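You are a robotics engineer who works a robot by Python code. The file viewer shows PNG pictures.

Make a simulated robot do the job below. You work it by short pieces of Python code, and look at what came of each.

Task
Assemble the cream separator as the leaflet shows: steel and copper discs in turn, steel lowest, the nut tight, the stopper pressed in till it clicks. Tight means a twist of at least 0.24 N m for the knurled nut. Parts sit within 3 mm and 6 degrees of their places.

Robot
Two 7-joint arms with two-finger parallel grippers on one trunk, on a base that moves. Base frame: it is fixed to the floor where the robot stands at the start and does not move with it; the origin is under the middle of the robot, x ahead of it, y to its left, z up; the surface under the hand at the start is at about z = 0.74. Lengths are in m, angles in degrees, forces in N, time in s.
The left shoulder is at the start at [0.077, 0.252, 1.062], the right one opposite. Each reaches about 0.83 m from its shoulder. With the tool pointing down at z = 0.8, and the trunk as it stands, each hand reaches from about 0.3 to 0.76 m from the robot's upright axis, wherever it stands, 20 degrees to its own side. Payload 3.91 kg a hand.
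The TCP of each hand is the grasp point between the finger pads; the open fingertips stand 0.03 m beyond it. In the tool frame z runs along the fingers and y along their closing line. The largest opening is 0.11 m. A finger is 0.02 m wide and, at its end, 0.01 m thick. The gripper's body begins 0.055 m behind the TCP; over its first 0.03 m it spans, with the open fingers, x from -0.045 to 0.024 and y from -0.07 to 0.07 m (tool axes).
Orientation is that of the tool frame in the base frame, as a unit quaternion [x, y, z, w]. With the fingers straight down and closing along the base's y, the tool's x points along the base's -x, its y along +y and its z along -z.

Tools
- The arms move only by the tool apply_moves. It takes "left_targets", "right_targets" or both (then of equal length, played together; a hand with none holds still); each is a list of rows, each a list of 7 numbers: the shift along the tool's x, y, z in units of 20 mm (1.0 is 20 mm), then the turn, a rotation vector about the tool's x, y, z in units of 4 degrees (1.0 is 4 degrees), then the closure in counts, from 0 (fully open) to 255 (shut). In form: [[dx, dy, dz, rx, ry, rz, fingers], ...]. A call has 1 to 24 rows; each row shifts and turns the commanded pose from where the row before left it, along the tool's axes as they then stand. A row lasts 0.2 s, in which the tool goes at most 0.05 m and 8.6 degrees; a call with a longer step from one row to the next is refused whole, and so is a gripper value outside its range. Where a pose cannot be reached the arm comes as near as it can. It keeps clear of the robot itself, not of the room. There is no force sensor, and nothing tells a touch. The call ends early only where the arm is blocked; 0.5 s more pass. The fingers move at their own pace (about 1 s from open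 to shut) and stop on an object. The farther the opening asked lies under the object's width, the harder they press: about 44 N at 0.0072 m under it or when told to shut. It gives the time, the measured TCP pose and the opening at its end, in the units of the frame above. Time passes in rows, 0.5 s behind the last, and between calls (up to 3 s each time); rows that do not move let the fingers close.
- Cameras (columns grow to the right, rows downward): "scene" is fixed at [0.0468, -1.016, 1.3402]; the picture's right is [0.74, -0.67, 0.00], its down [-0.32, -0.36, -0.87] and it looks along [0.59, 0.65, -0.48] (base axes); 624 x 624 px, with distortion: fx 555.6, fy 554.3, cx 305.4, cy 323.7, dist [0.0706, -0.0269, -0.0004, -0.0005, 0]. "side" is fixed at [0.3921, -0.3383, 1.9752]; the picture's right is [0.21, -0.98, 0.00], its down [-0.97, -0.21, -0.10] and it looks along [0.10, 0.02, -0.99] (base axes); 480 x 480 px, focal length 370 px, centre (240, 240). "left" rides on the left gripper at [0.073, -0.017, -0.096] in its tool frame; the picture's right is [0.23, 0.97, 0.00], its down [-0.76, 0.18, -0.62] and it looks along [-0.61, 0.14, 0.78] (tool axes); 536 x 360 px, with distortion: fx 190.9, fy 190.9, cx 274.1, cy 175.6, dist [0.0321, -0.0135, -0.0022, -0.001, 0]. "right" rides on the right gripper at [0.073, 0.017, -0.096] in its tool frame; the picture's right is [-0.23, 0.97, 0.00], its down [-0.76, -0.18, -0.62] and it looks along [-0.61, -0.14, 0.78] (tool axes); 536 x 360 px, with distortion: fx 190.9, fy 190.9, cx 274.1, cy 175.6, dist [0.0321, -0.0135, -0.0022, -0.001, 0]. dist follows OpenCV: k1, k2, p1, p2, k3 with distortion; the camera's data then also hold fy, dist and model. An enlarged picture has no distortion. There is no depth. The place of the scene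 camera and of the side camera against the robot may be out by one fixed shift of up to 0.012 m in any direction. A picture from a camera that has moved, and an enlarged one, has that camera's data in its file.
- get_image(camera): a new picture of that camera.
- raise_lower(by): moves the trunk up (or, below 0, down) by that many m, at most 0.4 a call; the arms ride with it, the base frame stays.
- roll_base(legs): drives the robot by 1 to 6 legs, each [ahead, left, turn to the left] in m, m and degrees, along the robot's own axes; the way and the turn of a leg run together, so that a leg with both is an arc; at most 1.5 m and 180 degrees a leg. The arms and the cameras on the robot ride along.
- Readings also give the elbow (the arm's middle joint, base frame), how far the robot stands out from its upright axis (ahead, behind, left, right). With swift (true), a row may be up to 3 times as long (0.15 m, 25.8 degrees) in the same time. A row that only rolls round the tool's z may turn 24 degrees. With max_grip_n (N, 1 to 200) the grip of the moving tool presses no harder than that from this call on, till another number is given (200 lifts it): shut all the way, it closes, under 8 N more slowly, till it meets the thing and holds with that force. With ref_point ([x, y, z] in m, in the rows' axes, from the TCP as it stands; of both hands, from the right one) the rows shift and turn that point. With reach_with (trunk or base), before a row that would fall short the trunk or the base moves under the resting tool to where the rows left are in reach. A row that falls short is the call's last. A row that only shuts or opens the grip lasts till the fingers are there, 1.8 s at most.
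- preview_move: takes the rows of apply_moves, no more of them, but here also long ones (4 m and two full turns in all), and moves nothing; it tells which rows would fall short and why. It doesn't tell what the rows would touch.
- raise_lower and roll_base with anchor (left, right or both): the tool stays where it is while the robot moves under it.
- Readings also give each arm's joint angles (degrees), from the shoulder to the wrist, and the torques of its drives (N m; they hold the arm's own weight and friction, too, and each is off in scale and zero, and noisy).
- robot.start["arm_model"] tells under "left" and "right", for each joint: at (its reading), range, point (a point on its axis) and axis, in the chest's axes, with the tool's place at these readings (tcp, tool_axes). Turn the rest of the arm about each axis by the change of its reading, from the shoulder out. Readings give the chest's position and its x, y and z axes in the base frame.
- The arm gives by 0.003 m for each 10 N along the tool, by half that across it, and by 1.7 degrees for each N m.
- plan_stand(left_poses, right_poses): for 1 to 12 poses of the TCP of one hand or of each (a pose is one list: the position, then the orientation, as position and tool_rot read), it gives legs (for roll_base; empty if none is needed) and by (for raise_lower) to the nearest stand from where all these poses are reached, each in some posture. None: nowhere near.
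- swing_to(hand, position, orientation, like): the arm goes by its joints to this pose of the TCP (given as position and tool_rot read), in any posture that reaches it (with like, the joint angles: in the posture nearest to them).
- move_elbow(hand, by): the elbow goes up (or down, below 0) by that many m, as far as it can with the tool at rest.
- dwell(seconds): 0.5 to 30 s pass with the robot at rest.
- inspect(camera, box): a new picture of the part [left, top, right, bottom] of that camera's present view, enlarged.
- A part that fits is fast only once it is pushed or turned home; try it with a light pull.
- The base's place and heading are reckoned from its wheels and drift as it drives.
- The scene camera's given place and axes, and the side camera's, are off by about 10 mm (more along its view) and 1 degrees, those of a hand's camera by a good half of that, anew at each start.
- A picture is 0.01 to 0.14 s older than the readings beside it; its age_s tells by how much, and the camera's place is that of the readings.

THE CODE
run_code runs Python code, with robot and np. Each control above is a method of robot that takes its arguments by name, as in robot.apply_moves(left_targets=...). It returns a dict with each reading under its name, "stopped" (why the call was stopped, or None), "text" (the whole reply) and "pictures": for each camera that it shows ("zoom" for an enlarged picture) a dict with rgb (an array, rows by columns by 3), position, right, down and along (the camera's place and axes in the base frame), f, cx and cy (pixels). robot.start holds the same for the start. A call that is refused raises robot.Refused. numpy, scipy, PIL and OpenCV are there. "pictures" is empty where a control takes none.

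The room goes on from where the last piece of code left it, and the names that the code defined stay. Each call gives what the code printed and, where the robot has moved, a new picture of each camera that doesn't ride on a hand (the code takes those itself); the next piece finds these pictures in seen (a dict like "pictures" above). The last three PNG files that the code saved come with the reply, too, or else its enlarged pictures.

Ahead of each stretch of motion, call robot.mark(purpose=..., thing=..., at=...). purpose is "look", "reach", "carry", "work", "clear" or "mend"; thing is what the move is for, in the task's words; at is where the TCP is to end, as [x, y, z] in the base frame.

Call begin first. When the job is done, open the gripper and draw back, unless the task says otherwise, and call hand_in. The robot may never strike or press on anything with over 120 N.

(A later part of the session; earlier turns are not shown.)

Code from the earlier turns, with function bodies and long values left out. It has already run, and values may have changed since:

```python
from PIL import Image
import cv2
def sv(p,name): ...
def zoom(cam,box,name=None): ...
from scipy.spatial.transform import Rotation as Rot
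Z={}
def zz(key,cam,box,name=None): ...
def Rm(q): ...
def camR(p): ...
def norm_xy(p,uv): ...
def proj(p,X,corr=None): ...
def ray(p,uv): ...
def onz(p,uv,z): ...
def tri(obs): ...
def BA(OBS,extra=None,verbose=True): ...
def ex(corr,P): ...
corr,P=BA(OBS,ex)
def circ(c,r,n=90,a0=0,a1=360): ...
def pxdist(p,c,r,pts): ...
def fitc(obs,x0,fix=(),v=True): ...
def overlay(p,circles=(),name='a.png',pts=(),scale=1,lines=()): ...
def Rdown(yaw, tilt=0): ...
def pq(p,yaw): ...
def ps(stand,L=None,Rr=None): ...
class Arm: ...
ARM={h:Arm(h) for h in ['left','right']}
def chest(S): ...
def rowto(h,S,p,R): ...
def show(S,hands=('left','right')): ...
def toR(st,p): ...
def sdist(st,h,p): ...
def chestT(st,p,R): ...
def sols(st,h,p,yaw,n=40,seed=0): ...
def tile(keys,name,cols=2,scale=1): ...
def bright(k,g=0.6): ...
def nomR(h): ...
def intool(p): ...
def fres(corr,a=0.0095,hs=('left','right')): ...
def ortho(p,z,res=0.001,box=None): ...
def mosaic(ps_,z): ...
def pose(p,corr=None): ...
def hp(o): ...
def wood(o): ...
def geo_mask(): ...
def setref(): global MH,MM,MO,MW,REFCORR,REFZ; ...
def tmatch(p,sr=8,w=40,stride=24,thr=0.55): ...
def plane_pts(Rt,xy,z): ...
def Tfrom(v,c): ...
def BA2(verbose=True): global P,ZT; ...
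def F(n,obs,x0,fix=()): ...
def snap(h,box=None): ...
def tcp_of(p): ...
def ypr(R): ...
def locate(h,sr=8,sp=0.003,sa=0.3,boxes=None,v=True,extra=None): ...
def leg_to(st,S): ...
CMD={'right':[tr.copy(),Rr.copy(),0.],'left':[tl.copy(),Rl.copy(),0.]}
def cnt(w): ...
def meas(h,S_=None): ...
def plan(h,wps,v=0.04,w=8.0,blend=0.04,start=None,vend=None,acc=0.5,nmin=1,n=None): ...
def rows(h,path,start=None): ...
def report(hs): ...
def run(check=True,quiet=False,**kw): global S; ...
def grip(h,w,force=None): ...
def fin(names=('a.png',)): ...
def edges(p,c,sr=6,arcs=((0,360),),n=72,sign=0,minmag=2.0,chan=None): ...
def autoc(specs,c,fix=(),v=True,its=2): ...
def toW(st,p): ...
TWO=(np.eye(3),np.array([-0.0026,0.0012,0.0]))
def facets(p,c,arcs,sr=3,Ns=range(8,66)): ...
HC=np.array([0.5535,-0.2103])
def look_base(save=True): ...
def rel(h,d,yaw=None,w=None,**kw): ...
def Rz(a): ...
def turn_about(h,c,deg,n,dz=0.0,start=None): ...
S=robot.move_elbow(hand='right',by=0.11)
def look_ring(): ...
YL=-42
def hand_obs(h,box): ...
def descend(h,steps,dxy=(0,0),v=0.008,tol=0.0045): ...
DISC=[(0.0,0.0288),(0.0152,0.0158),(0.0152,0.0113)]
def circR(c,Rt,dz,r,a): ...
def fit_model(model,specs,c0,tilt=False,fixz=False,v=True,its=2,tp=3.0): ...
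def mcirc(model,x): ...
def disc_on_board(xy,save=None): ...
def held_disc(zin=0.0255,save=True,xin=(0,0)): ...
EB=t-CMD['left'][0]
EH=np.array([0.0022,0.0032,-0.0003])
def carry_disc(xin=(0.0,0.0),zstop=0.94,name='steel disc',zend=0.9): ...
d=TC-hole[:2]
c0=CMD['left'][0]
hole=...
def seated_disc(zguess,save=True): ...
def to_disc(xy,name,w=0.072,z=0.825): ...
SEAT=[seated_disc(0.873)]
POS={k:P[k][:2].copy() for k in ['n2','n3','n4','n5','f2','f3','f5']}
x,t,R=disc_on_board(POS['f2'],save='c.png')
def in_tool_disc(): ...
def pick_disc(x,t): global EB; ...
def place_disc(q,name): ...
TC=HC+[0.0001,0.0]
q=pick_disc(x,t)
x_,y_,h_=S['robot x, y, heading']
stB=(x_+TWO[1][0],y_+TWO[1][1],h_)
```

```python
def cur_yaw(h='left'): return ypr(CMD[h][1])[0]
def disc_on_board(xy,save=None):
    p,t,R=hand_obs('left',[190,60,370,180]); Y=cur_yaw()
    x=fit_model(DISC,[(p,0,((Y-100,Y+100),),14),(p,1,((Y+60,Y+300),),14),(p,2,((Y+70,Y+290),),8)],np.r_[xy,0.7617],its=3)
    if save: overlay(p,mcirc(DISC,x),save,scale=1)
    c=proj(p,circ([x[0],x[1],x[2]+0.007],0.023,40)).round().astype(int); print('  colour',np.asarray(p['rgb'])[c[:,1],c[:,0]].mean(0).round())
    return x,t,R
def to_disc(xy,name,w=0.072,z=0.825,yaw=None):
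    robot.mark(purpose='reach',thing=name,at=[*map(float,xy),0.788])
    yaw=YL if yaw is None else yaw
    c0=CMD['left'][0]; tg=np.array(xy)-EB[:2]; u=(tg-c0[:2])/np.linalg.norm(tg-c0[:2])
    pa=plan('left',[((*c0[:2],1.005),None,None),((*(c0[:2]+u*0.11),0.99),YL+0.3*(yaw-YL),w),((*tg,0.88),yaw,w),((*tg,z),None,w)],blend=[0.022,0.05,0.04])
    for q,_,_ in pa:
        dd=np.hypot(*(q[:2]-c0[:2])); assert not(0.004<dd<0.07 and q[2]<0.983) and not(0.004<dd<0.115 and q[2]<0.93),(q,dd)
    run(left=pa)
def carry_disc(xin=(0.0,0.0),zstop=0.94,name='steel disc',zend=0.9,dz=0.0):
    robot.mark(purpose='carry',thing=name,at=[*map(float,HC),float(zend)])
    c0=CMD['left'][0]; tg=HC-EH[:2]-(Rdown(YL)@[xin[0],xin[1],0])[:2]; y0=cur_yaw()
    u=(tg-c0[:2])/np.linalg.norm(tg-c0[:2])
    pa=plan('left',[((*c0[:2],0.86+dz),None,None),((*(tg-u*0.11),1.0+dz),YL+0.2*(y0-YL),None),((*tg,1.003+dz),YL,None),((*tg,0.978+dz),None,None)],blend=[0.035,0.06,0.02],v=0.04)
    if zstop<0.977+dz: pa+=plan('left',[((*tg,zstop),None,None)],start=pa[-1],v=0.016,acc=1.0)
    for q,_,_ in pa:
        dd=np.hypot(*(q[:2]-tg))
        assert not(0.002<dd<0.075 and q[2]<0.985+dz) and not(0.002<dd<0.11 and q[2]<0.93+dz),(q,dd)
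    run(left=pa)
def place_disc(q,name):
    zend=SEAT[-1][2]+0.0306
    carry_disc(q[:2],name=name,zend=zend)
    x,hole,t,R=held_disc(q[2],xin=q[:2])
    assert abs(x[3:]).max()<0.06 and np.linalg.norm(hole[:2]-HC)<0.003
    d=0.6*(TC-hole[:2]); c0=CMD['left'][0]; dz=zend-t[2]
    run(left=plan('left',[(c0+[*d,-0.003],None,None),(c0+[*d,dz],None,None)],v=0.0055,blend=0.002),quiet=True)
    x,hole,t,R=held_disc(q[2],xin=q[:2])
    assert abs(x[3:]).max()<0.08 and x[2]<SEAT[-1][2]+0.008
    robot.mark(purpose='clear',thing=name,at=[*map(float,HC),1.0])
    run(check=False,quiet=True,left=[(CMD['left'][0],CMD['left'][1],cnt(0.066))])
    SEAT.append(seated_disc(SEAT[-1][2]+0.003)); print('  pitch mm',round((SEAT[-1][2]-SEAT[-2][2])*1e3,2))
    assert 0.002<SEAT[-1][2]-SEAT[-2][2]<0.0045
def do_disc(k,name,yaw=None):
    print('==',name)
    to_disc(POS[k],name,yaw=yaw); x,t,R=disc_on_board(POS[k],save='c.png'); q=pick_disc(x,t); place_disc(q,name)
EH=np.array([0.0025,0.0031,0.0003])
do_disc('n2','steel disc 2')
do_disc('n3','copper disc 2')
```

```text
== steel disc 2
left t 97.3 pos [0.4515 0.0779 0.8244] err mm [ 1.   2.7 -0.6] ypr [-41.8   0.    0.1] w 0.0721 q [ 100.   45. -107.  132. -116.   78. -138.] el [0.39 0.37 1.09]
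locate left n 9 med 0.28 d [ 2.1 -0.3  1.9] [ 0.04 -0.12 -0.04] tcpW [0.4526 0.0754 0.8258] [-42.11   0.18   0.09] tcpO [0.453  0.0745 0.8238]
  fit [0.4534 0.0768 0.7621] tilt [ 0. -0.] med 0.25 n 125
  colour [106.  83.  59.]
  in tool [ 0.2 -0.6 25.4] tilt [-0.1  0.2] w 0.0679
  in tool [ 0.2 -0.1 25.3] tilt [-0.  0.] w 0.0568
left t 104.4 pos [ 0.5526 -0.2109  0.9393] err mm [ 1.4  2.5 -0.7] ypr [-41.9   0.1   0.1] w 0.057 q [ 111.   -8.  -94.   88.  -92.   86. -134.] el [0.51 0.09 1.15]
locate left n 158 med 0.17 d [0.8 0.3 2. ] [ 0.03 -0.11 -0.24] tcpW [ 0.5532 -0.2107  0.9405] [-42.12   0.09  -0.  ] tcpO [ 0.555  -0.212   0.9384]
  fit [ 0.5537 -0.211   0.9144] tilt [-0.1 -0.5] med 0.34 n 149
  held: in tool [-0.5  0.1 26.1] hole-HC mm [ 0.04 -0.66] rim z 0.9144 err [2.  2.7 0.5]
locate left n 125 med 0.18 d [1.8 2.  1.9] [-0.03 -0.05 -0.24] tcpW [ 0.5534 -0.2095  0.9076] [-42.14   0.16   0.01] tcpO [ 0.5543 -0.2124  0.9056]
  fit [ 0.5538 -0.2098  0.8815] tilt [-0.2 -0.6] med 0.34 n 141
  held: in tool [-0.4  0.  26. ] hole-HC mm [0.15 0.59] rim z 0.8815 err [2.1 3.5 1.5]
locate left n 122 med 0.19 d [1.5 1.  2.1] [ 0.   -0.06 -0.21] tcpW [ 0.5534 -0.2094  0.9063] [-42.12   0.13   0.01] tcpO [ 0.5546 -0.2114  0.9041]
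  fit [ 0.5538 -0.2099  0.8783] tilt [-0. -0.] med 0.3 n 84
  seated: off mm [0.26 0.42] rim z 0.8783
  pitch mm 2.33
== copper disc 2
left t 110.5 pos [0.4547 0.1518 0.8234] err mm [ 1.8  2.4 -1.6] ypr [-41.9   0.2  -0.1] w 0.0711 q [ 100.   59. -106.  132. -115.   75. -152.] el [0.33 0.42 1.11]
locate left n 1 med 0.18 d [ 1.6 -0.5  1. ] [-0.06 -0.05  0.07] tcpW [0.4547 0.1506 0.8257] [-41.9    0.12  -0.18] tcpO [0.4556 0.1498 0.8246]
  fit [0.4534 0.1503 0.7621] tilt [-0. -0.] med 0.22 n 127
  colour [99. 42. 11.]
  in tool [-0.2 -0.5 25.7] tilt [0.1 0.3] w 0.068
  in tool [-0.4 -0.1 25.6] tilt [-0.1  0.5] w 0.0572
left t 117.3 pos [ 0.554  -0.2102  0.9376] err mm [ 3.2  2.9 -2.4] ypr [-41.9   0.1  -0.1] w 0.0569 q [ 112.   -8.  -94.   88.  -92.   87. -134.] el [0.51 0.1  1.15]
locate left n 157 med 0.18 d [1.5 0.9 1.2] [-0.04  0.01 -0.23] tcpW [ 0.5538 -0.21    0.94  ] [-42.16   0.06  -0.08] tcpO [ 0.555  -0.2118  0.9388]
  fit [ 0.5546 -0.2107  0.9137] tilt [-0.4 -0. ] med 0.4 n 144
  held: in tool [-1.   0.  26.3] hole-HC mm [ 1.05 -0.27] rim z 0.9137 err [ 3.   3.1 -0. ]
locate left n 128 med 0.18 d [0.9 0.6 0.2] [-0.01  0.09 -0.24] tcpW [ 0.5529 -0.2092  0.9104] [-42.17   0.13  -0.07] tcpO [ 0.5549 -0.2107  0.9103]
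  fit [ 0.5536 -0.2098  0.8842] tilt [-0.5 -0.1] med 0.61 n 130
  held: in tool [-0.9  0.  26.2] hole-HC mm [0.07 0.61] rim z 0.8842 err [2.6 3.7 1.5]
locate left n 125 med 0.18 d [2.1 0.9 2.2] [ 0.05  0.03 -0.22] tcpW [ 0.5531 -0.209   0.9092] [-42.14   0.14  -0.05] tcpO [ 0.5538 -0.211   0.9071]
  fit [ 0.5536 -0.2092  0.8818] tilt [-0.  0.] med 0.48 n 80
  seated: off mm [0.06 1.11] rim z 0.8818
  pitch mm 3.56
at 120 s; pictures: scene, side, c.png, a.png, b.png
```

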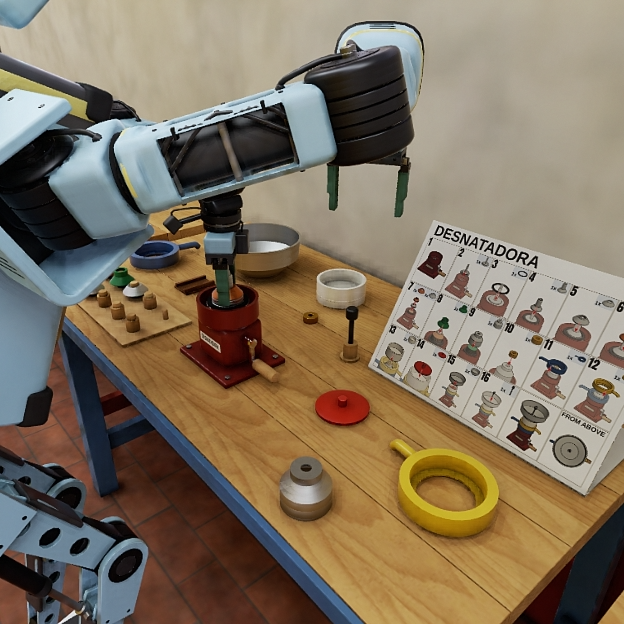

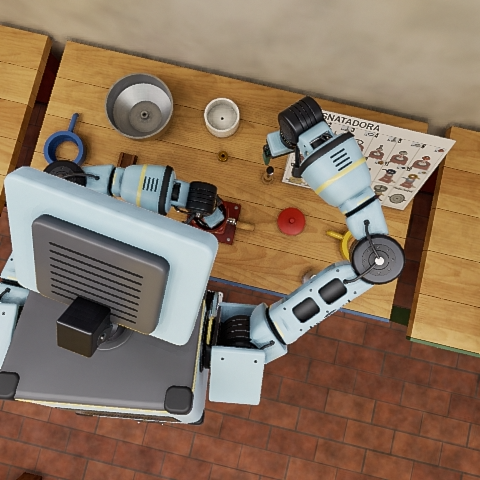

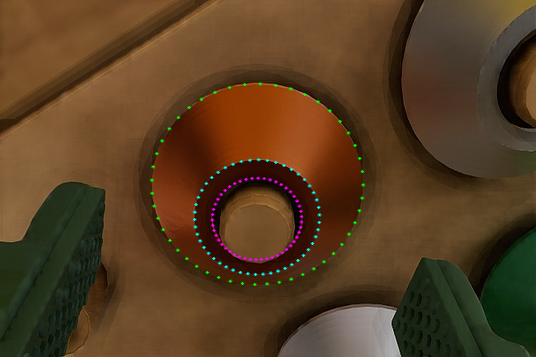

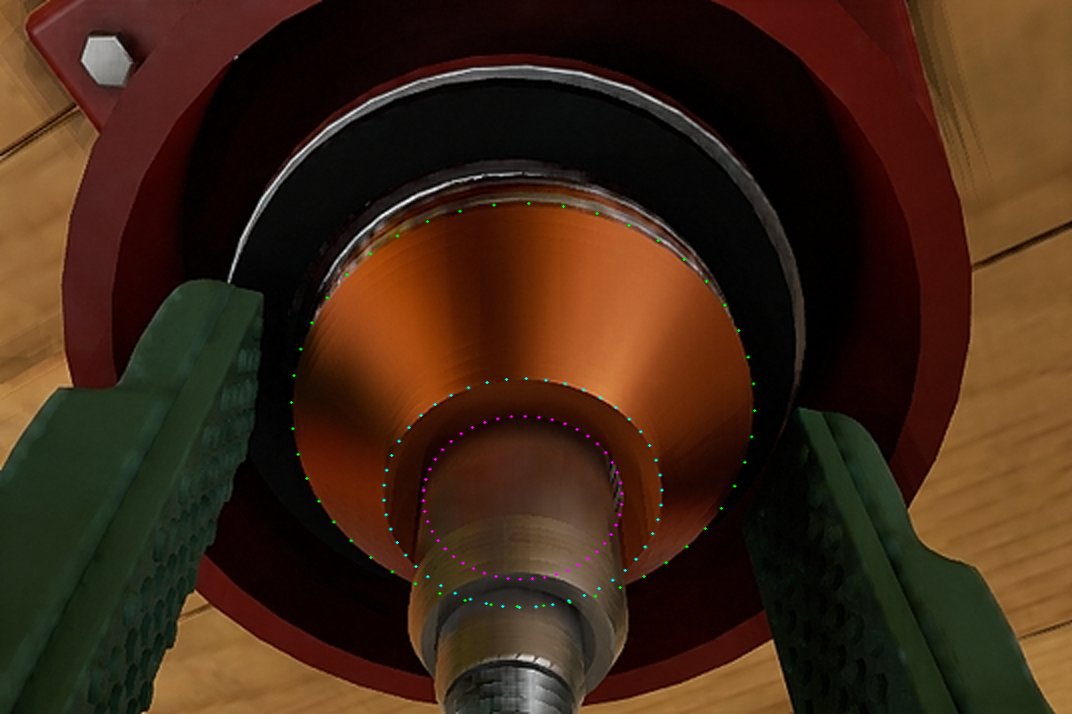

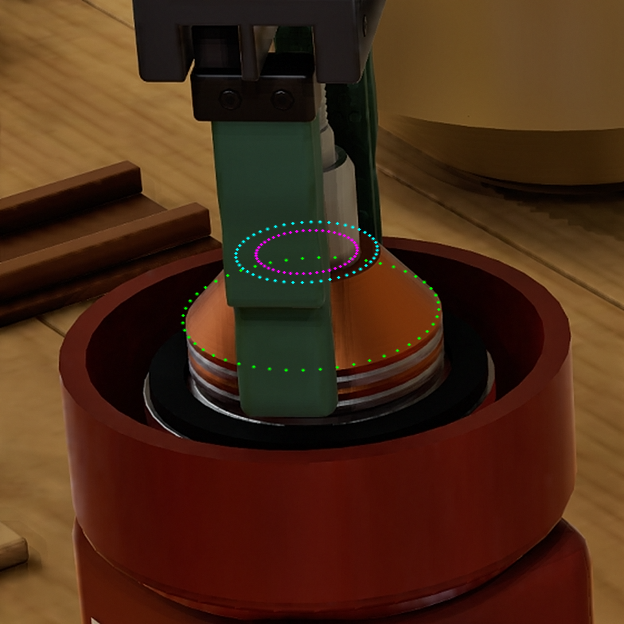

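```python
def place_disc(q,name):
    zprev=0.8727+0.003*(len(SEAT)-1); zend=zprev+0.0314
    carry_disc(q[:2],name=name,zend=zend)
    x,hole,t,R=held_disc(q[2],xin=q[:2])
    assert abs(x[3:]).max()<0.06 and np.linalg.norm(hole[:2]-HC)<0.003
    d=0.6*(TC-hole[:2]); c0=CMD['left'][0]; dz=zend-t[2]
    run(left=plan('left',[(c0+[*d,-0.003],None,None),(c0+[*d,dz],None,None)],v=0.0055,blend=0.002),quiet=True)
    x,hole,t,R=held_disc(q[2],xin=q[:2])
    assert abs(x[3:]).max()<0.08 and x[2]<zprev+0.008
    robot.mark(purpose='clear',thing=name,at=[*map(float,HC),1.0])
    run(check=False,quiet=True,left=[(CMD['left'][0],CMD['left'][1],cnt(0.066))])
    SEAT.append(seated_disc(zprev+0.003)); print('  over nominal mm',round((SEAT[-1][2]-zprev-0.003)*1e3,2))
    assert abs(SEAT[-1][2]-zprev-0.003)<0.0015
TC=HC+[0.0001,-0.0002]
do_disc('f3','steel disc 3')
do_disc('n5','copper disc 3',yaw=42)
```

```text
== steel disc 3
left t 123.3 pos [0.5275 0.1498 0.8241] err mm [-0.5  3.1 -0.9] ypr [-41.9   0.1  -0.1] w 0.072 q [ 101.   52. -102.  118. -108.   74. -160.] el [0.37 0.39 1.1 ]
locate left n 9 med 0.26 d [ 3.4 -0.7  1.7] [-0.08 -0.06 -0.28] tcpW [0.5297 0.1482 0.8255] [-42.22   0.06  -0.27] tcpO [0.529  0.1481 0.8237]
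  fit [0.5296 0.1488 0.7624] tilt [-0. -0.] med 0.27 n 127
  colour [97. 76. 52.]
  in tool [ 1.2 -0.6 27. ] tilt [0.1 0.1] w 0.0701
  in tool [ 1.2 -0.1 26.9] tilt [0.2 0.1] w 0.0575
left t 130.5 pos [ 0.5551 -0.2113  0.94  ] err mm [3.2 2.8 0. ] ypr [-41.9   0.1  -0.1] w 0.0575 q [ 112.   -8.  -93.   88.  -92.   87. -134.] el [0.52 0.09 1.15]
locate left n 161 med 0.18 d [1.6 1.  1.6] [-0.06  0.06 -0.18] tcpW [ 0.5545 -0.2109  0.9413] [-42.16  -0.01  -0.12] tcpO [ 0.5556 -0.2128  0.9398]
  fit [ 0.554  -0.2104  0.9138] tilt [-0.  -0.4] med 0.33 n 147
  held: in tool [ 0.7  0.  27.5] hole-HC mm [ 0.4  -0.12] rim z 0.9138 err [2.6 3.2 1.3]
locate left n 123 med 0.16 d [0.1 2.3 1.2] [-0.02  0.14 -0.17] tcpW [ 0.5543 -0.2114  0.9132] [-42.19   0.05  -0.16] tcpO [ 0.5571 -0.2148  0.9122]
  fit [ 0.5539 -0.211   0.8858] tilt [-0.1 -0.3] med 0.3 n 139
  held: in tool [ 0.7  0.  27.4] hole-HC mm [ 0.29 -0.7 ] rim z 0.8858 err [2.6 2.7 1.5]
locate left n 125 med 0.18 d [2.1 1.  1.5] [-0.02  0.03 -0.22] tcpW [ 0.5546 -0.2112  0.912 ] [-42.18   0.07  -0.17] tcpO [ 0.5553 -0.2131  0.9105]
  fit [ 0.5536 -0.2102  0.8845] tilt [-0. -0.] med 0.2 n 80
  seated: off mm [0.08 0.06] rim z 0.8845
  over nominal mm -0.2
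== copper disc 3
left t 137.3 pos [0.4547 0.2961 0.8253] err mm [-0.7  3.4  0.3] ypr [42.1  0.1  0. ] w 0.0725 q [  98.   79. -103.  123. -108.   69.  -98.] el [0.22 0.46 1.14]
locate left n 9 med 0.26 d [ 3.  -4.5  0.9] [-0.03 -0.02 -0.13] tcpW [0.4584 0.2917 0.8261] [42.    0.04 -0.02] tcpO [0.4579 0.2951 0.8252]
  fit [0.458  0.293  0.7616] tilt [-0.  0.] med 0.25 n 127
  colour [92. 36.  6.]
  in tool [ 0.8  1.  24.9] tilt [0.2 0.6] w 0.0687
  in tool [ 0.7 -0.2 24.9] tilt [0.1 0.6] w 0.0572
left t 144.9 pos [ 0.5543 -0.2118  0.9394] err mm [ 2.6  1.9 -0.6] ypr [-41.6   0.1  -0.1] w 0.0572 q [ 112.   -8.  -94.   88.  -92.   86. -134.] el [0.51 0.1  1.15]
locate left n 159 med 0.17 d [1.3 1.3 1.5] [ 0.01 -0.02 -0.14] tcpW [ 0.5547 -0.2106  0.9407] [-41.87   0.05  -0.11] tcpO [ 0.556  -0.213   0.9391]
  fit [ 0.5547 -0.2106  0.9149] tilt [-0.4 -0.1] med 0.41 n 146
  held: in tool [ 0.1  0.  25.7] hole-HC mm [ 1.15 -0.25] rim z 0.9149 err [3.  3.1 0.7]
locate left n 130 med 0.19 d [ 1.5  1.1 -0.1] [-0.07  0.02 -0.27] tcpW [ 0.5536 -0.2103  0.9162] [-41.87   0.04  -0.1 ] tcpO [ 0.5549 -0.2122  0.9163]
  fit [ 0.5531 -0.21    0.891 ] tilt [-0.3  0.3] med 0.51 n 132
  held: in tool [ 0.5 -0.1 25.2] hole-HC mm [-0.3   0.32] rim z 0.891 err [2.5 3.4 0.8]
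locate left n 131 med 0.18 d [ 1.5  1.2 -0. ] [-0.07  0.02 -0.27] tcpW [ 0.5535 -0.2102  0.9162] [-41.88   0.05  -0.1 ] tcpO [ 0.5548 -0.2122  0.9162]
  fit [ 0.5534 -0.2097  0.8878] tilt [0. 0.] med 0.42 n 77
  seated: off mm [-0.14  0.59] rim z 0.8878
  over nominal mm 0.1
at 147 s; pictures: scene, side, c.png, a.png, b.png
```

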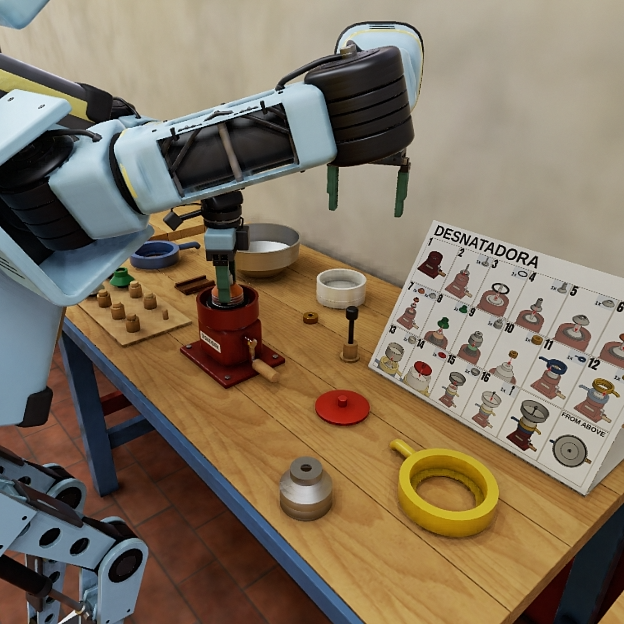

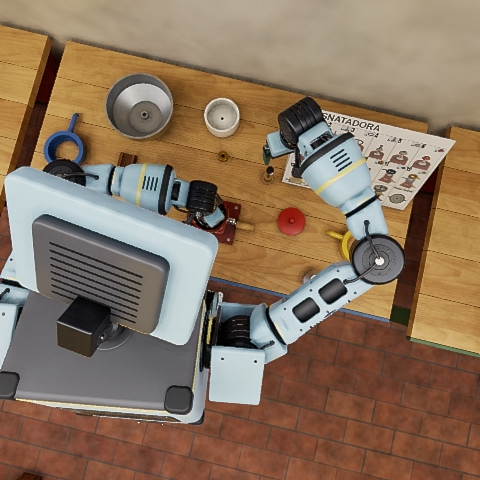

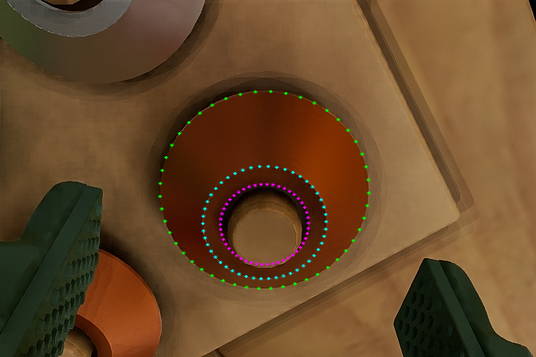

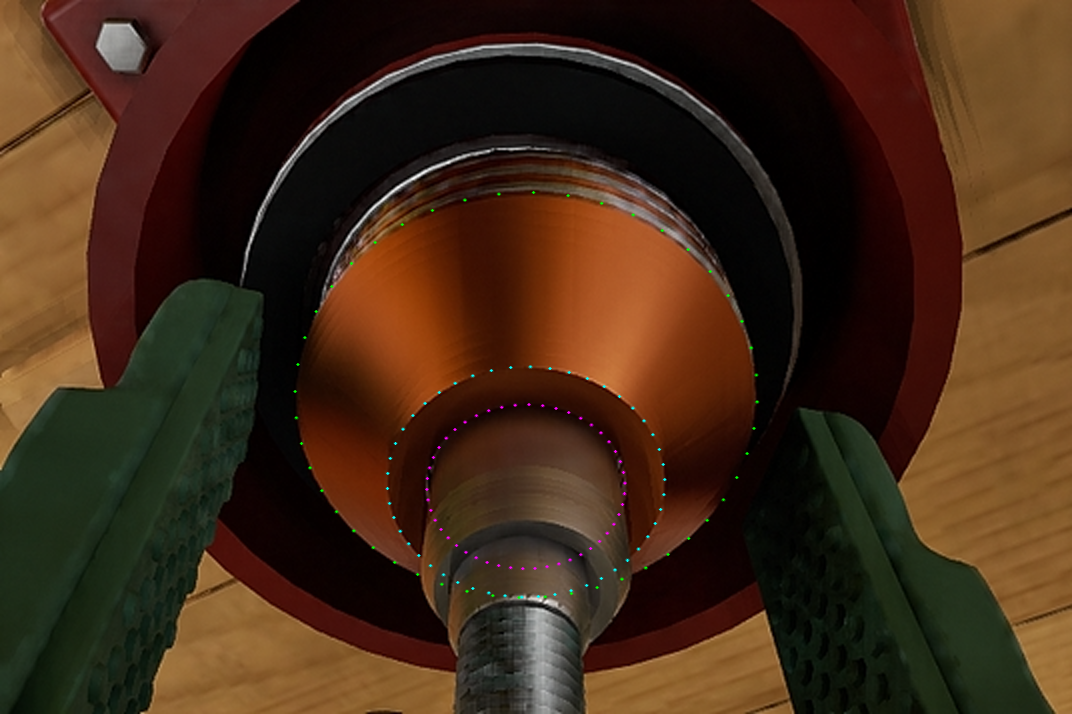

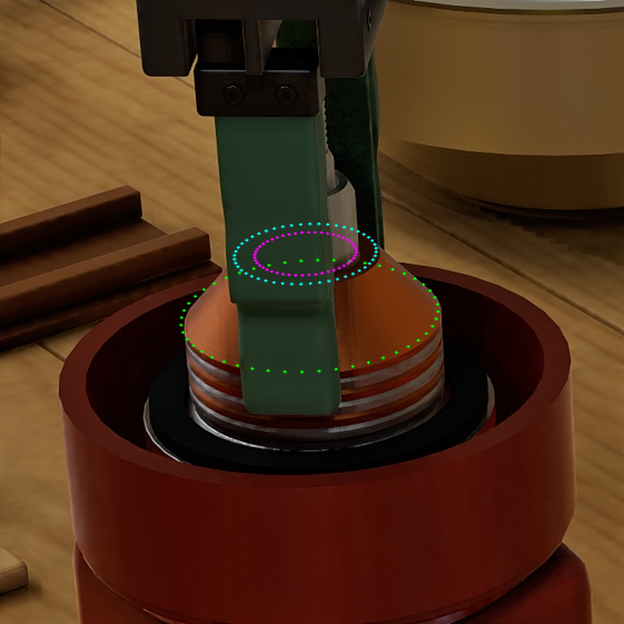

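```python
EB=np.array([0.0025,0.0006,0.0005])
do_disc('n4','steel disc 4',yaw=-20)
do_disc('f5','copper disc 4',yaw=42)
```

```text
== steel disc 4
left t 151.3 pos [0.4535 0.2241 0.8246] err mm [ 0.3  3.5 -0.4] ypr [-20.1   0.2  -0.2] w 0.0714 q [  99.   71. -105.  129. -113.   71. -145.] el [0.27 0.44 1.13]
locate left n 2 med 0.23 d [ 1.1 -0.8  0.6] [-0.01 -0.    0.01] tcpW [0.4544 0.2213 0.8268] [-20.15   0.27  -0.25] tcpO [0.4558 0.2209 0.8262]
  fit [0.4549 0.2215 0.7623] tilt [ 0. -0.] med 0.25 n 128
  colour [101.  80.  55.]
  in tool [ 1.9  0.7 24.1] tilt [0.3 0.3] w 0.0687
  in tool [ 2.2 -0.1 24.1] tilt [-0.1  0.5] w 0.0571
left t 159.0 pos [ 0.5541 -0.2116  0.9386] err mm [ 1.4  3.2 -1.4] ypr [-41.8   0.2  -0.3] w 0.0571 q [ 111.   -8.  -94.   87.  -93.   86. -134.] el [0.51 0.09 1.15]
locate left n 161 med 0.17 d [1.9 0.1 1. ] [-0.05 -0.05 -0.2 ] tcpW [ 0.5556 -0.2112  0.9409] [-42.17   0.25  -0.26] tcpO [ 0.5564 -0.2122  0.9398]
  fit [ 0.5546 -0.2102  0.9159] tilt [-0.6 -0.2] med 0.34 n 151
  held: in tool [ 1.6  0.1 24.9] hole-HC mm [1.02 0.22] rim z 0.9159 err [2.9 3.6 0.9]
locate left n 133 med 0.19 d [2.4 1.9 1.5] [-0.02 -0.02 -0.23] tcpW [ 0.5552 -0.2119  0.9194] [-42.2    0.26  -0.24] tcpO [ 0.5555 -0.2147  0.9179]
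  fit [ 0.5541 -0.2109  0.8946] tilt [-0.5 -0. ] med 0.4 n 143
  held: in tool [ 1.6  0.  24.8] hole-HC mm [ 0.61 -0.51] rim z 0.8946 err [3.  3.1 1.2]
locate left n 135 med 0.19 d [1.  1.6 2.1] [-0.04 -0.05 -0.3 ] tcpW [ 0.5545 -0.2117  0.9192] [-42.19   0.29  -0.24] tcpO [ 0.5562 -0.2141  0.917 ]
  fit [ 0.5536 -0.2102  0.8904] tilt [-0.  0.] med 0.27 n 86
  seated: off mm [0.08 0.08] rim z 0.8904
  over nominal mm -0.33
== copper disc 4
left t 165.3 pos [0.5296 0.2946 0.8243] err mm [-0.6  2.9 -0.7] ypr [42.1 -0.1 -0.1] w 0.0711 q [ 100.   68. -100.  109. -103.   70. -102.] el [0.28 0.44 1.13]
locate left n 12 med 0.17 d [ 2.6 -3.3  0.7] [ 0.09  0.05 -0.14] tcpW [0.531  0.2905 0.8257] [41.98 -0.04 -0.1 ] tcpO [0.531  0.2925 0.825 ]
  fit [0.5318 0.2919 0.7625] tilt [0. 0.] med 0.24 n 125
  colour [95. 38.  8.]
  in tool [ 0.6  1.  26.2] tilt [-0.   0.2] w 0.0682
  in tool [ 0.8 -0.2 25.8] tilt [-0.1  0.4] w 0.0574
left t 173.1 pos [ 0.5544 -0.2123  0.9392] err mm [ 2.7  1.5 -0.8] ypr [-41.7   0.2  -0.1] w 0.0573 q [ 112.   -8.  -94.   87.  -92.   86. -134.] el [0.51 0.09 1.15]
locate left n 158 med 0.18 d [2.6 0.7 1.5] [-0.    0.02 -0.22] tcpW [ 0.5556 -0.2125  0.9411] [-41.97   0.1   -0.17] tcpO [ 0.5558 -0.2141  0.9396]
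  fit [ 0.5555 -0.2124  0.9144] tilt [-0.6 -0.4] med 0.41 n 147
  held: in tool [ 0.2  0.  26.7] hole-HC mm [ 1.95 -1.97] rim z 0.9144 err [3.9 1.3 1.1]
locate left n 140 med 0.19 d [1.7 0.8 1.7] [-0.01  0.01 -0.19] tcpW [ 0.554  -0.2106  0.9225] [-41.96   0.12  -0.18] tcpO [ 0.5551 -0.2124  0.9209]
  fit [ 0.554  -0.2106  0.8959] tilt [-0.5 -0.4] med 0.37 n 128
  held: in tool [ 0.1  0.  26.7] hole-HC mm [ 0.42 -0.14] rim z 0.8959 err [3.4 2.1 1.6]
locate left n 139 med 0.19 d [1.5 1.9 1.4] [-0.12 -0.02 -0.19] tcpW [ 0.5534 -0.2104  0.9218] [-41.96   0.11  -0.18] tcpO [ 0.5545 -0.2132  0.9203]
  fit [ 0.5534 -0.2102  0.8936] tilt [-0.  0.] med 0.27 n 69
  seated: off mm [-0.07  0.15] rim z 0.8936
  over nominal mm -0.13
at 175 s; pictures: scene, side, c.png, a.png, b.png
```

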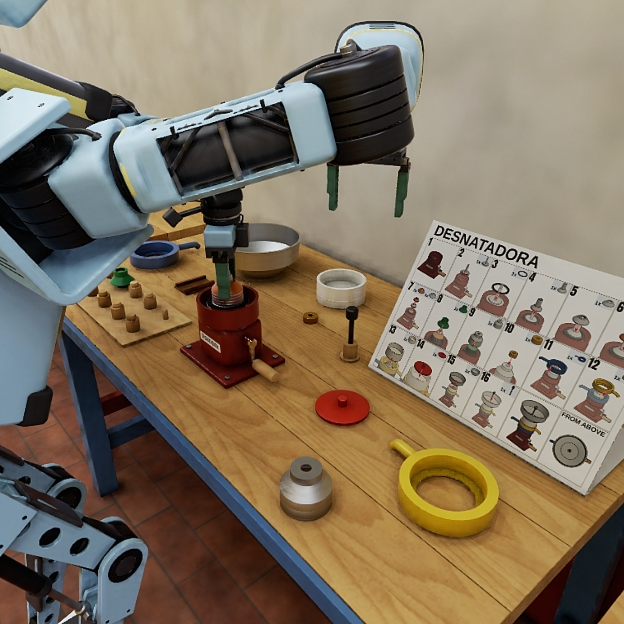

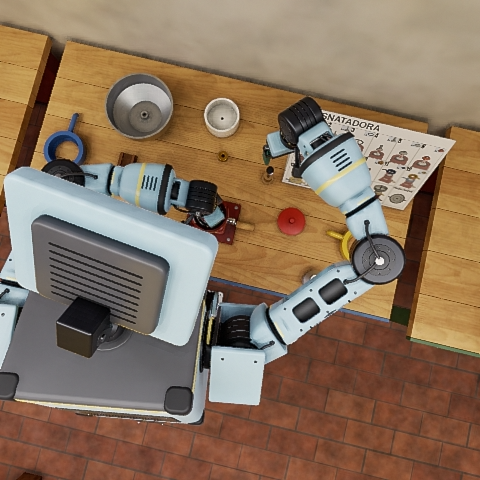

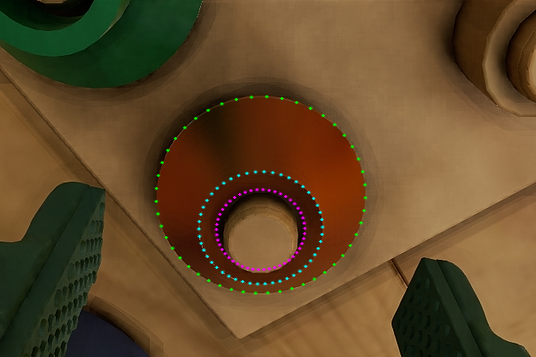

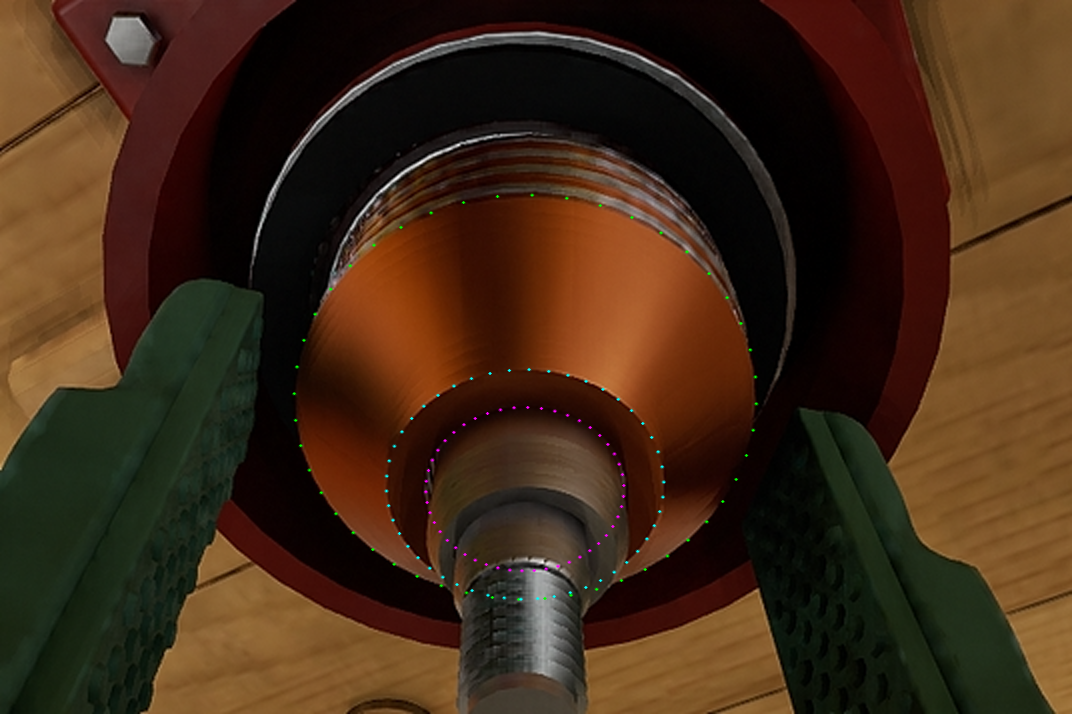

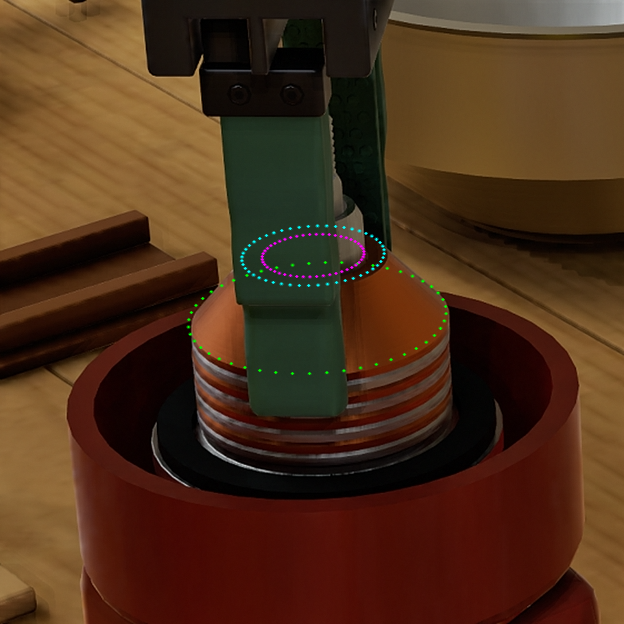

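```python
EB=np.array([0.002,0.0005,0.001])
to_disc(POS['f4'],'green top disc',w=0.05,z=0.84,yaw=-20)
p,t,R=hand_obs('left',[190,60,370,180]); Y=cur_yaw(); Z['g']=p
sx=zz('x','scene',[90,245,150,305])
g_r=autoc([(p,dict(sr=10,arcs=((Y+70,Y+290),))),(Z['S8'],dict(sr=3,arcs=((130,170),(320,360)))),(Z['T1'],dict(sr=3,arcs=((150,330),)))],[*POS['f4'],0.7617,0.0288],its=3)
g_t=autoc([(p,dict(sr=10)),(Z['S8'],dict(sr=3))],[*g_r[:2],0.7895,0.016],its=3)
g_h=autoc([(p,dict(sr=8,arcs=((Y+70,Y+290),)))],[*g_t[:3],0.0115],fix=(0,1,2),its=3)
overlay(bright(p,0.8),[g_r,g_t,g_h],'a.png',scale=2); overlay(sx,[g_r,g_t,[*g_t[:2],0.777,0.016]],'b.png'); zz('stack','scene',[190,245,266,321],'c.png')
```

```text
left t 179.3 pos [0.5276 0.2225 0.8375] err mm [-1.   2.8 -2.5] ypr [-19.7   0.    0. ] w 0.0514 q [ 103.   62. -102.  117. -105.   73. -150.] el [0.32 0.43 1.12]
locate left n 10 med 0.27 d [ 2.  -1.7  1.3] [ 0.02  0.05 -0.27] tcpW [0.5292 0.2195 0.8401] [-20.08   0.13  -0.06] tcpO [0.5299 0.2202 0.839 ]
x (624, 624, 3) 5801.4 2230.6 817.5
[0.5308 0.2204 0.7621 0.0287] rms 0.59
[0.531  0.2204 0.79   0.0159] rms 0.59
[0.531  0.2204 0.79   0.0114] rms 0.16
stack (624, 624, 3) 4560.5 945.6 645.9
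at 179 s; pictures: scene, side, a.png, b.png, c.png
```

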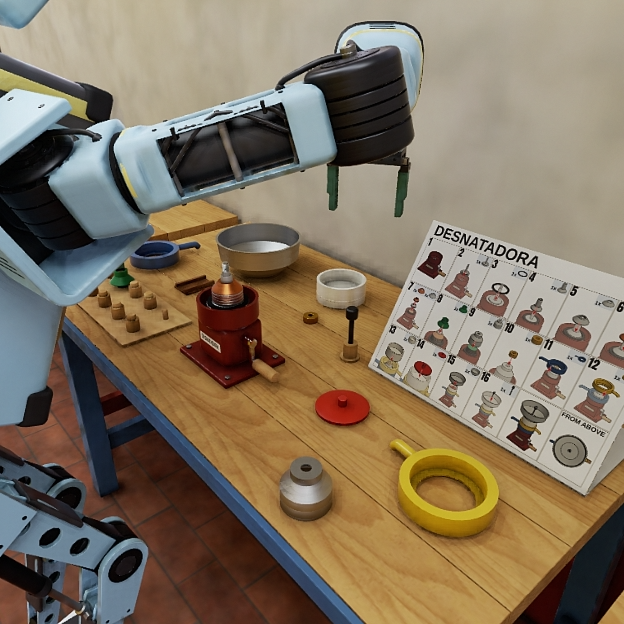

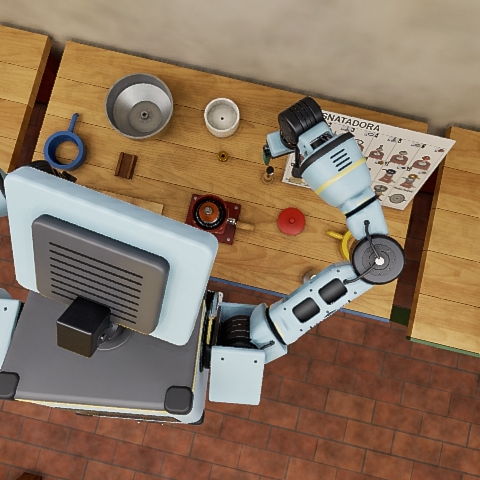

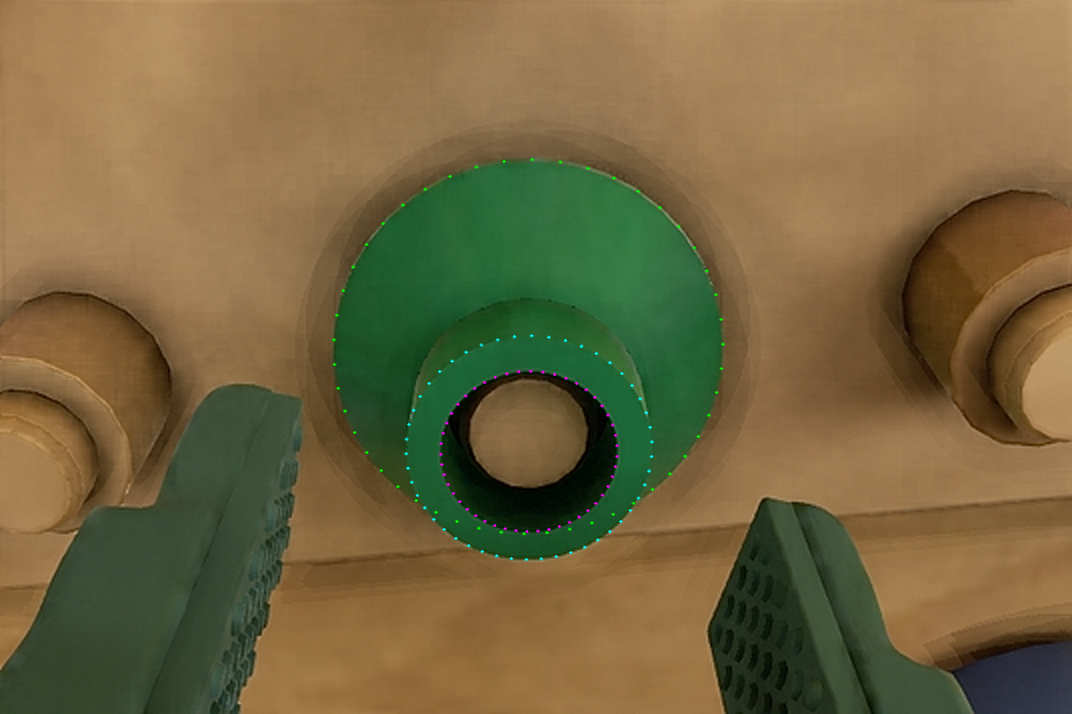

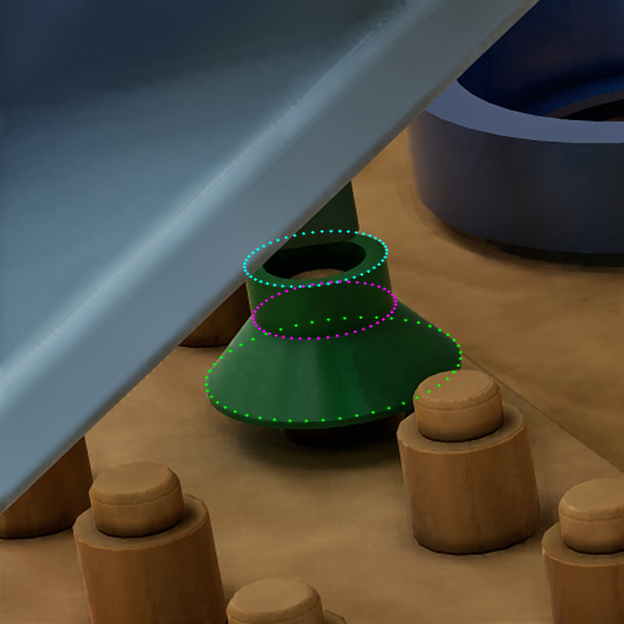

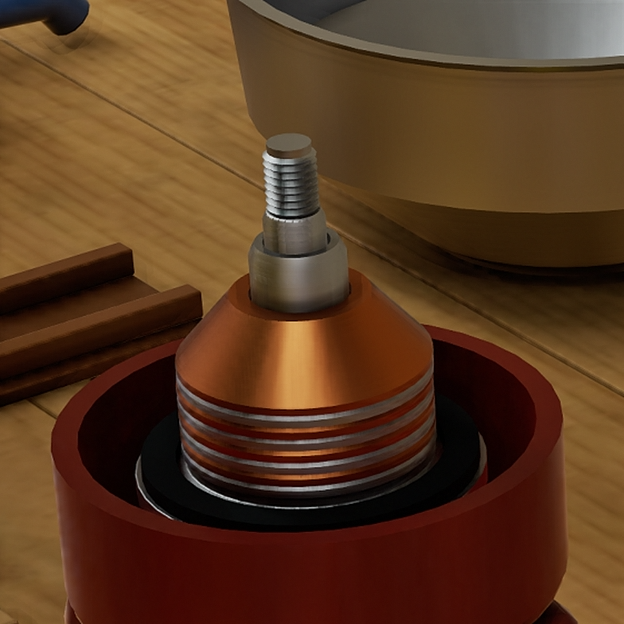

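```python
GREEN=[(0.0,0.0288),(0.028,0.0159),(0.028,0.0114)]
run(left=rel('left',np.r_[(g_r[:2]+g_t[:2])/2-t[:2],0.762+0.047-t[2]],w=0.044,v=0.015))
grip('left',0.0,force=20)
carry_disc((0.0005,0),zstop=0.962,name='green top disc',zend=0.944,dz=0.022)
def held_green(zin=0.047):
    p,t,R=hand_obs('left',[180,70,380,203]); c0=t+R@[0,0,zin]
    u,v=proj(Z['scene'],c0+[0,0,-0.0])[0]; sx=snap('scene',[int(u-38),int(v-38),int(u+38),int(v+38)])
    x=fit_model(GREEN,[(p,0,((YL+95,YL+265),),10),(p,1,((YL+110,YL+250),(YL-50,YL-30),(YL+30,YL+50)),10),(p,2,((YL+90,YL+270),),8),(sx,0,((125,165),(305,345)),6)],c0,tilt=True,its=3)
    overlay(bright(p,0.8),mcirc(GREEN,x),'a.png',scale=2); overlay(sx,mcirc(GREEN,x),'b.png')
    Rt=Rot.from_rotvec([x[3],x[4],0]).as_matrix(); hole=x[:3]+Rt@[0,0,0.0135]
    print('  held: in tool',(R.T@(x[:3]-t)*1e3).round(1),'hole-HC mm',((hole[:2]-HC)*1e3).round(2),'rim z',x[2].round(4))
    return x,hole,t,R
x,hole,t,R=held_green()
```

```text
left t 180.7 pos [0.5302 0.2234 0.8082] err mm [-0.1  2.8 -0.7] ypr [-19.7   0.1  -0. ] w 0.0451 q [ 100.   60. -103.  114. -107.   70. -150.] el [0.32 0.42 1.11]
left t 182.0 pos [0.5303 0.2234 0.8081] err mm [-0.   2.8 -0.8] ypr [-19.7   0.1  -0. ] w 0.0303 q [ 100.   60. -103.  114. -107.   70. -150.] el [0.32 0.42 1.11]
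left t 186.6 pos [ 0.5529 -0.2109  0.9615] err mm [ 1.5  2.8 -0.5] ypr [-41.7   0.1   0.1] w 0.0303 q [ 114.   -8.  -93.   88.  -90.   87. -134.] el [0.51 0.09 1.17]
locate left n 181 med 0.17 d [1.8 1.  1.7] [-0.02 -0.05 -0.19] tcpW [ 0.5543 -0.211   0.9625] [-41.9    0.1   -0.03] tcpO [ 0.5552 -0.213   0.9608]
  fit [ 0.5537 -0.2103  0.9137] tilt [0.1 0.1] med 0.37 n 123
  held: in tool [ 1.1  0.1 48.9] hole-HC mm [ 0.19 -0.  ] rim z 0.9137
at 187 s; pictures: scene, side, a.png, b.png
```

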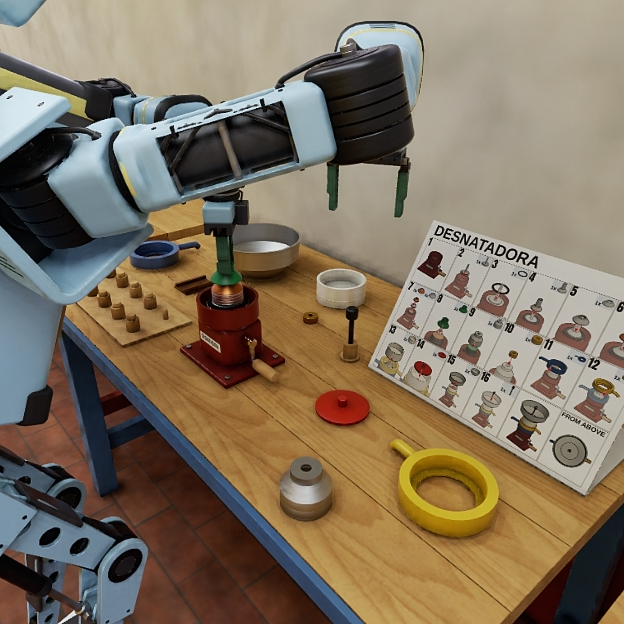

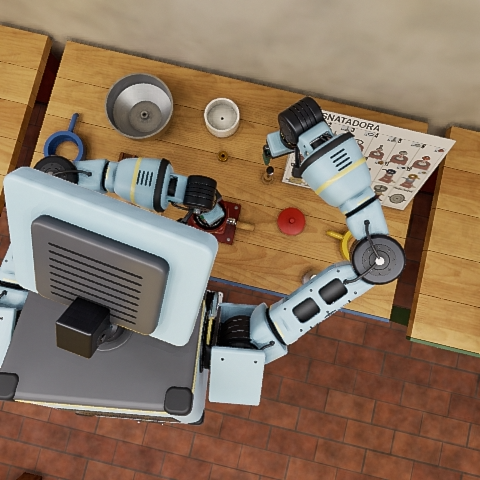

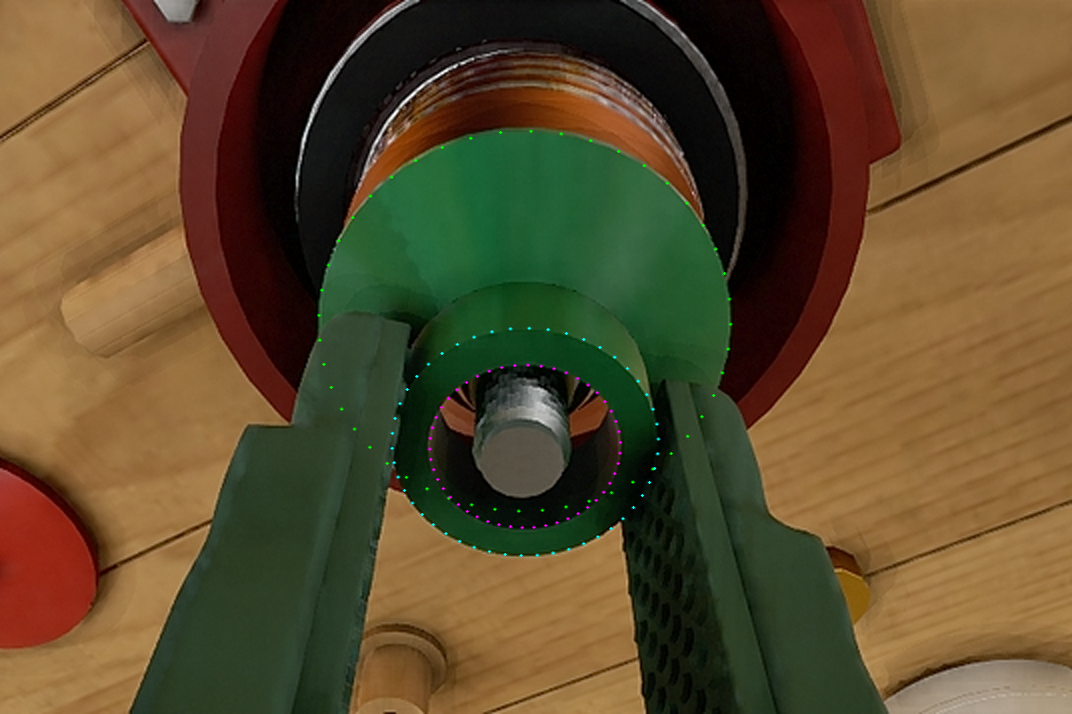

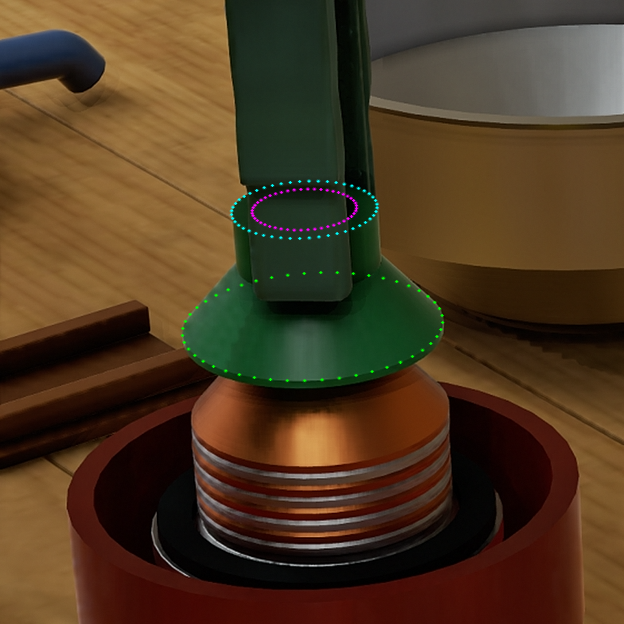

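```python
run(left=rel('left',[0,0,0.8963-x[2]],v=0.005))
x,hole,t,R=held_green(0.0485)
assert x[2]<0.8985
robot.mark(purpose='clear',thing='green top disc',at=[*map(float,HC),1.0])
grip('left',0.046)
x,hole,t,R=held_green(t[2]-0.8967)
# leaflet, rectified, for the spouts' directions
TLc=tri([('scene',(434,220)),('side',(305,107))]); BLc=tri([('scene',(368,366)),('side',(283,181))]); BRc=tri([('scene',(586,494)),('side',(403,208))])
eu=(BRc-BLc); Wd=np.linalg.norm(eu); eu/=Wd; ev=(BLc-TLc); ev-=eu*(ev@eu); Hd=np.linalg.norm(ev); ev/=Hd
pz=snap('scene',[500,380,624,504])
U,V=np.meshgrid(np.arange(0.27,0.42,0.00015),np.arange(0.20,0.30,0.00015))
G=BLc+U[...,None]*eu+(V[...,None]-Hd)*ev; uv=proj(pz,G.reshape(-1,3)).reshape(*U.shape,2).astype(np.float32)
Image.fromarray(cv2.remap(np.asarray(pz['rgb']).astype(np.uint8),uv[...,0],uv[...,1],cv2.INTER_CUBIC)).save('c.png'); print(Wd,Hd)
```

```text
left t 188.3 pos [ 0.5543 -0.2113  0.9438] err mm [ 2.9  2.4 -0.8] ypr [-41.7   0.    0. ] w 0.0303 q [ 113.   -8.  -94.   87.  -91.   86. -134.] el [0.52 0.09 1.16]
locate left n 167 med 0.18 d [1.  1.  1.4] [-0.08 -0.04 -0.3 ] tcpW [ 0.5543 -0.211   0.9454] [-41.89   0.07  -0.03] tcpO [ 0.556  -0.2128  0.9439]
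  fit [ 0.5535 -0.2102  0.8965] tilt [0.2 0.3] med 0.38 n 112
  held: in tool [ 1.2  0.1 48.9] hole-HC mm [0.06 0.06] rim z 0.8965
left t 188.9 pos [ 0.5543 -0.2112  0.9437] err mm [ 2.9  2.5 -0.9] ypr [-41.7   0.    0. ] w 0.0456 q [ 113.   -8.  -94.   87.  -91.   86. -134.] el [0.52 0.09 1.16]
locate left n 165 med 0.18 d [1.  1.  1.4] [-0.09 -0.04 -0.3 ] tcpW [ 0.5543 -0.211   0.9454] [-41.89   0.07  -0.04] tcpO [ 0.5559 -0.2128  0.9439]
  fit [ 0.5536 -0.21    0.8955] tilt [0.1 0.3] med 0.3 n 112
  held: in tool [ 1.2  0.2 49.9] hole-HC mm [0.13 0.23] rim z 0.8955
0.4158145923439946 0.2963254419507844
at 189 s; pictures: scene, side, a.png, b.png, c.png
```

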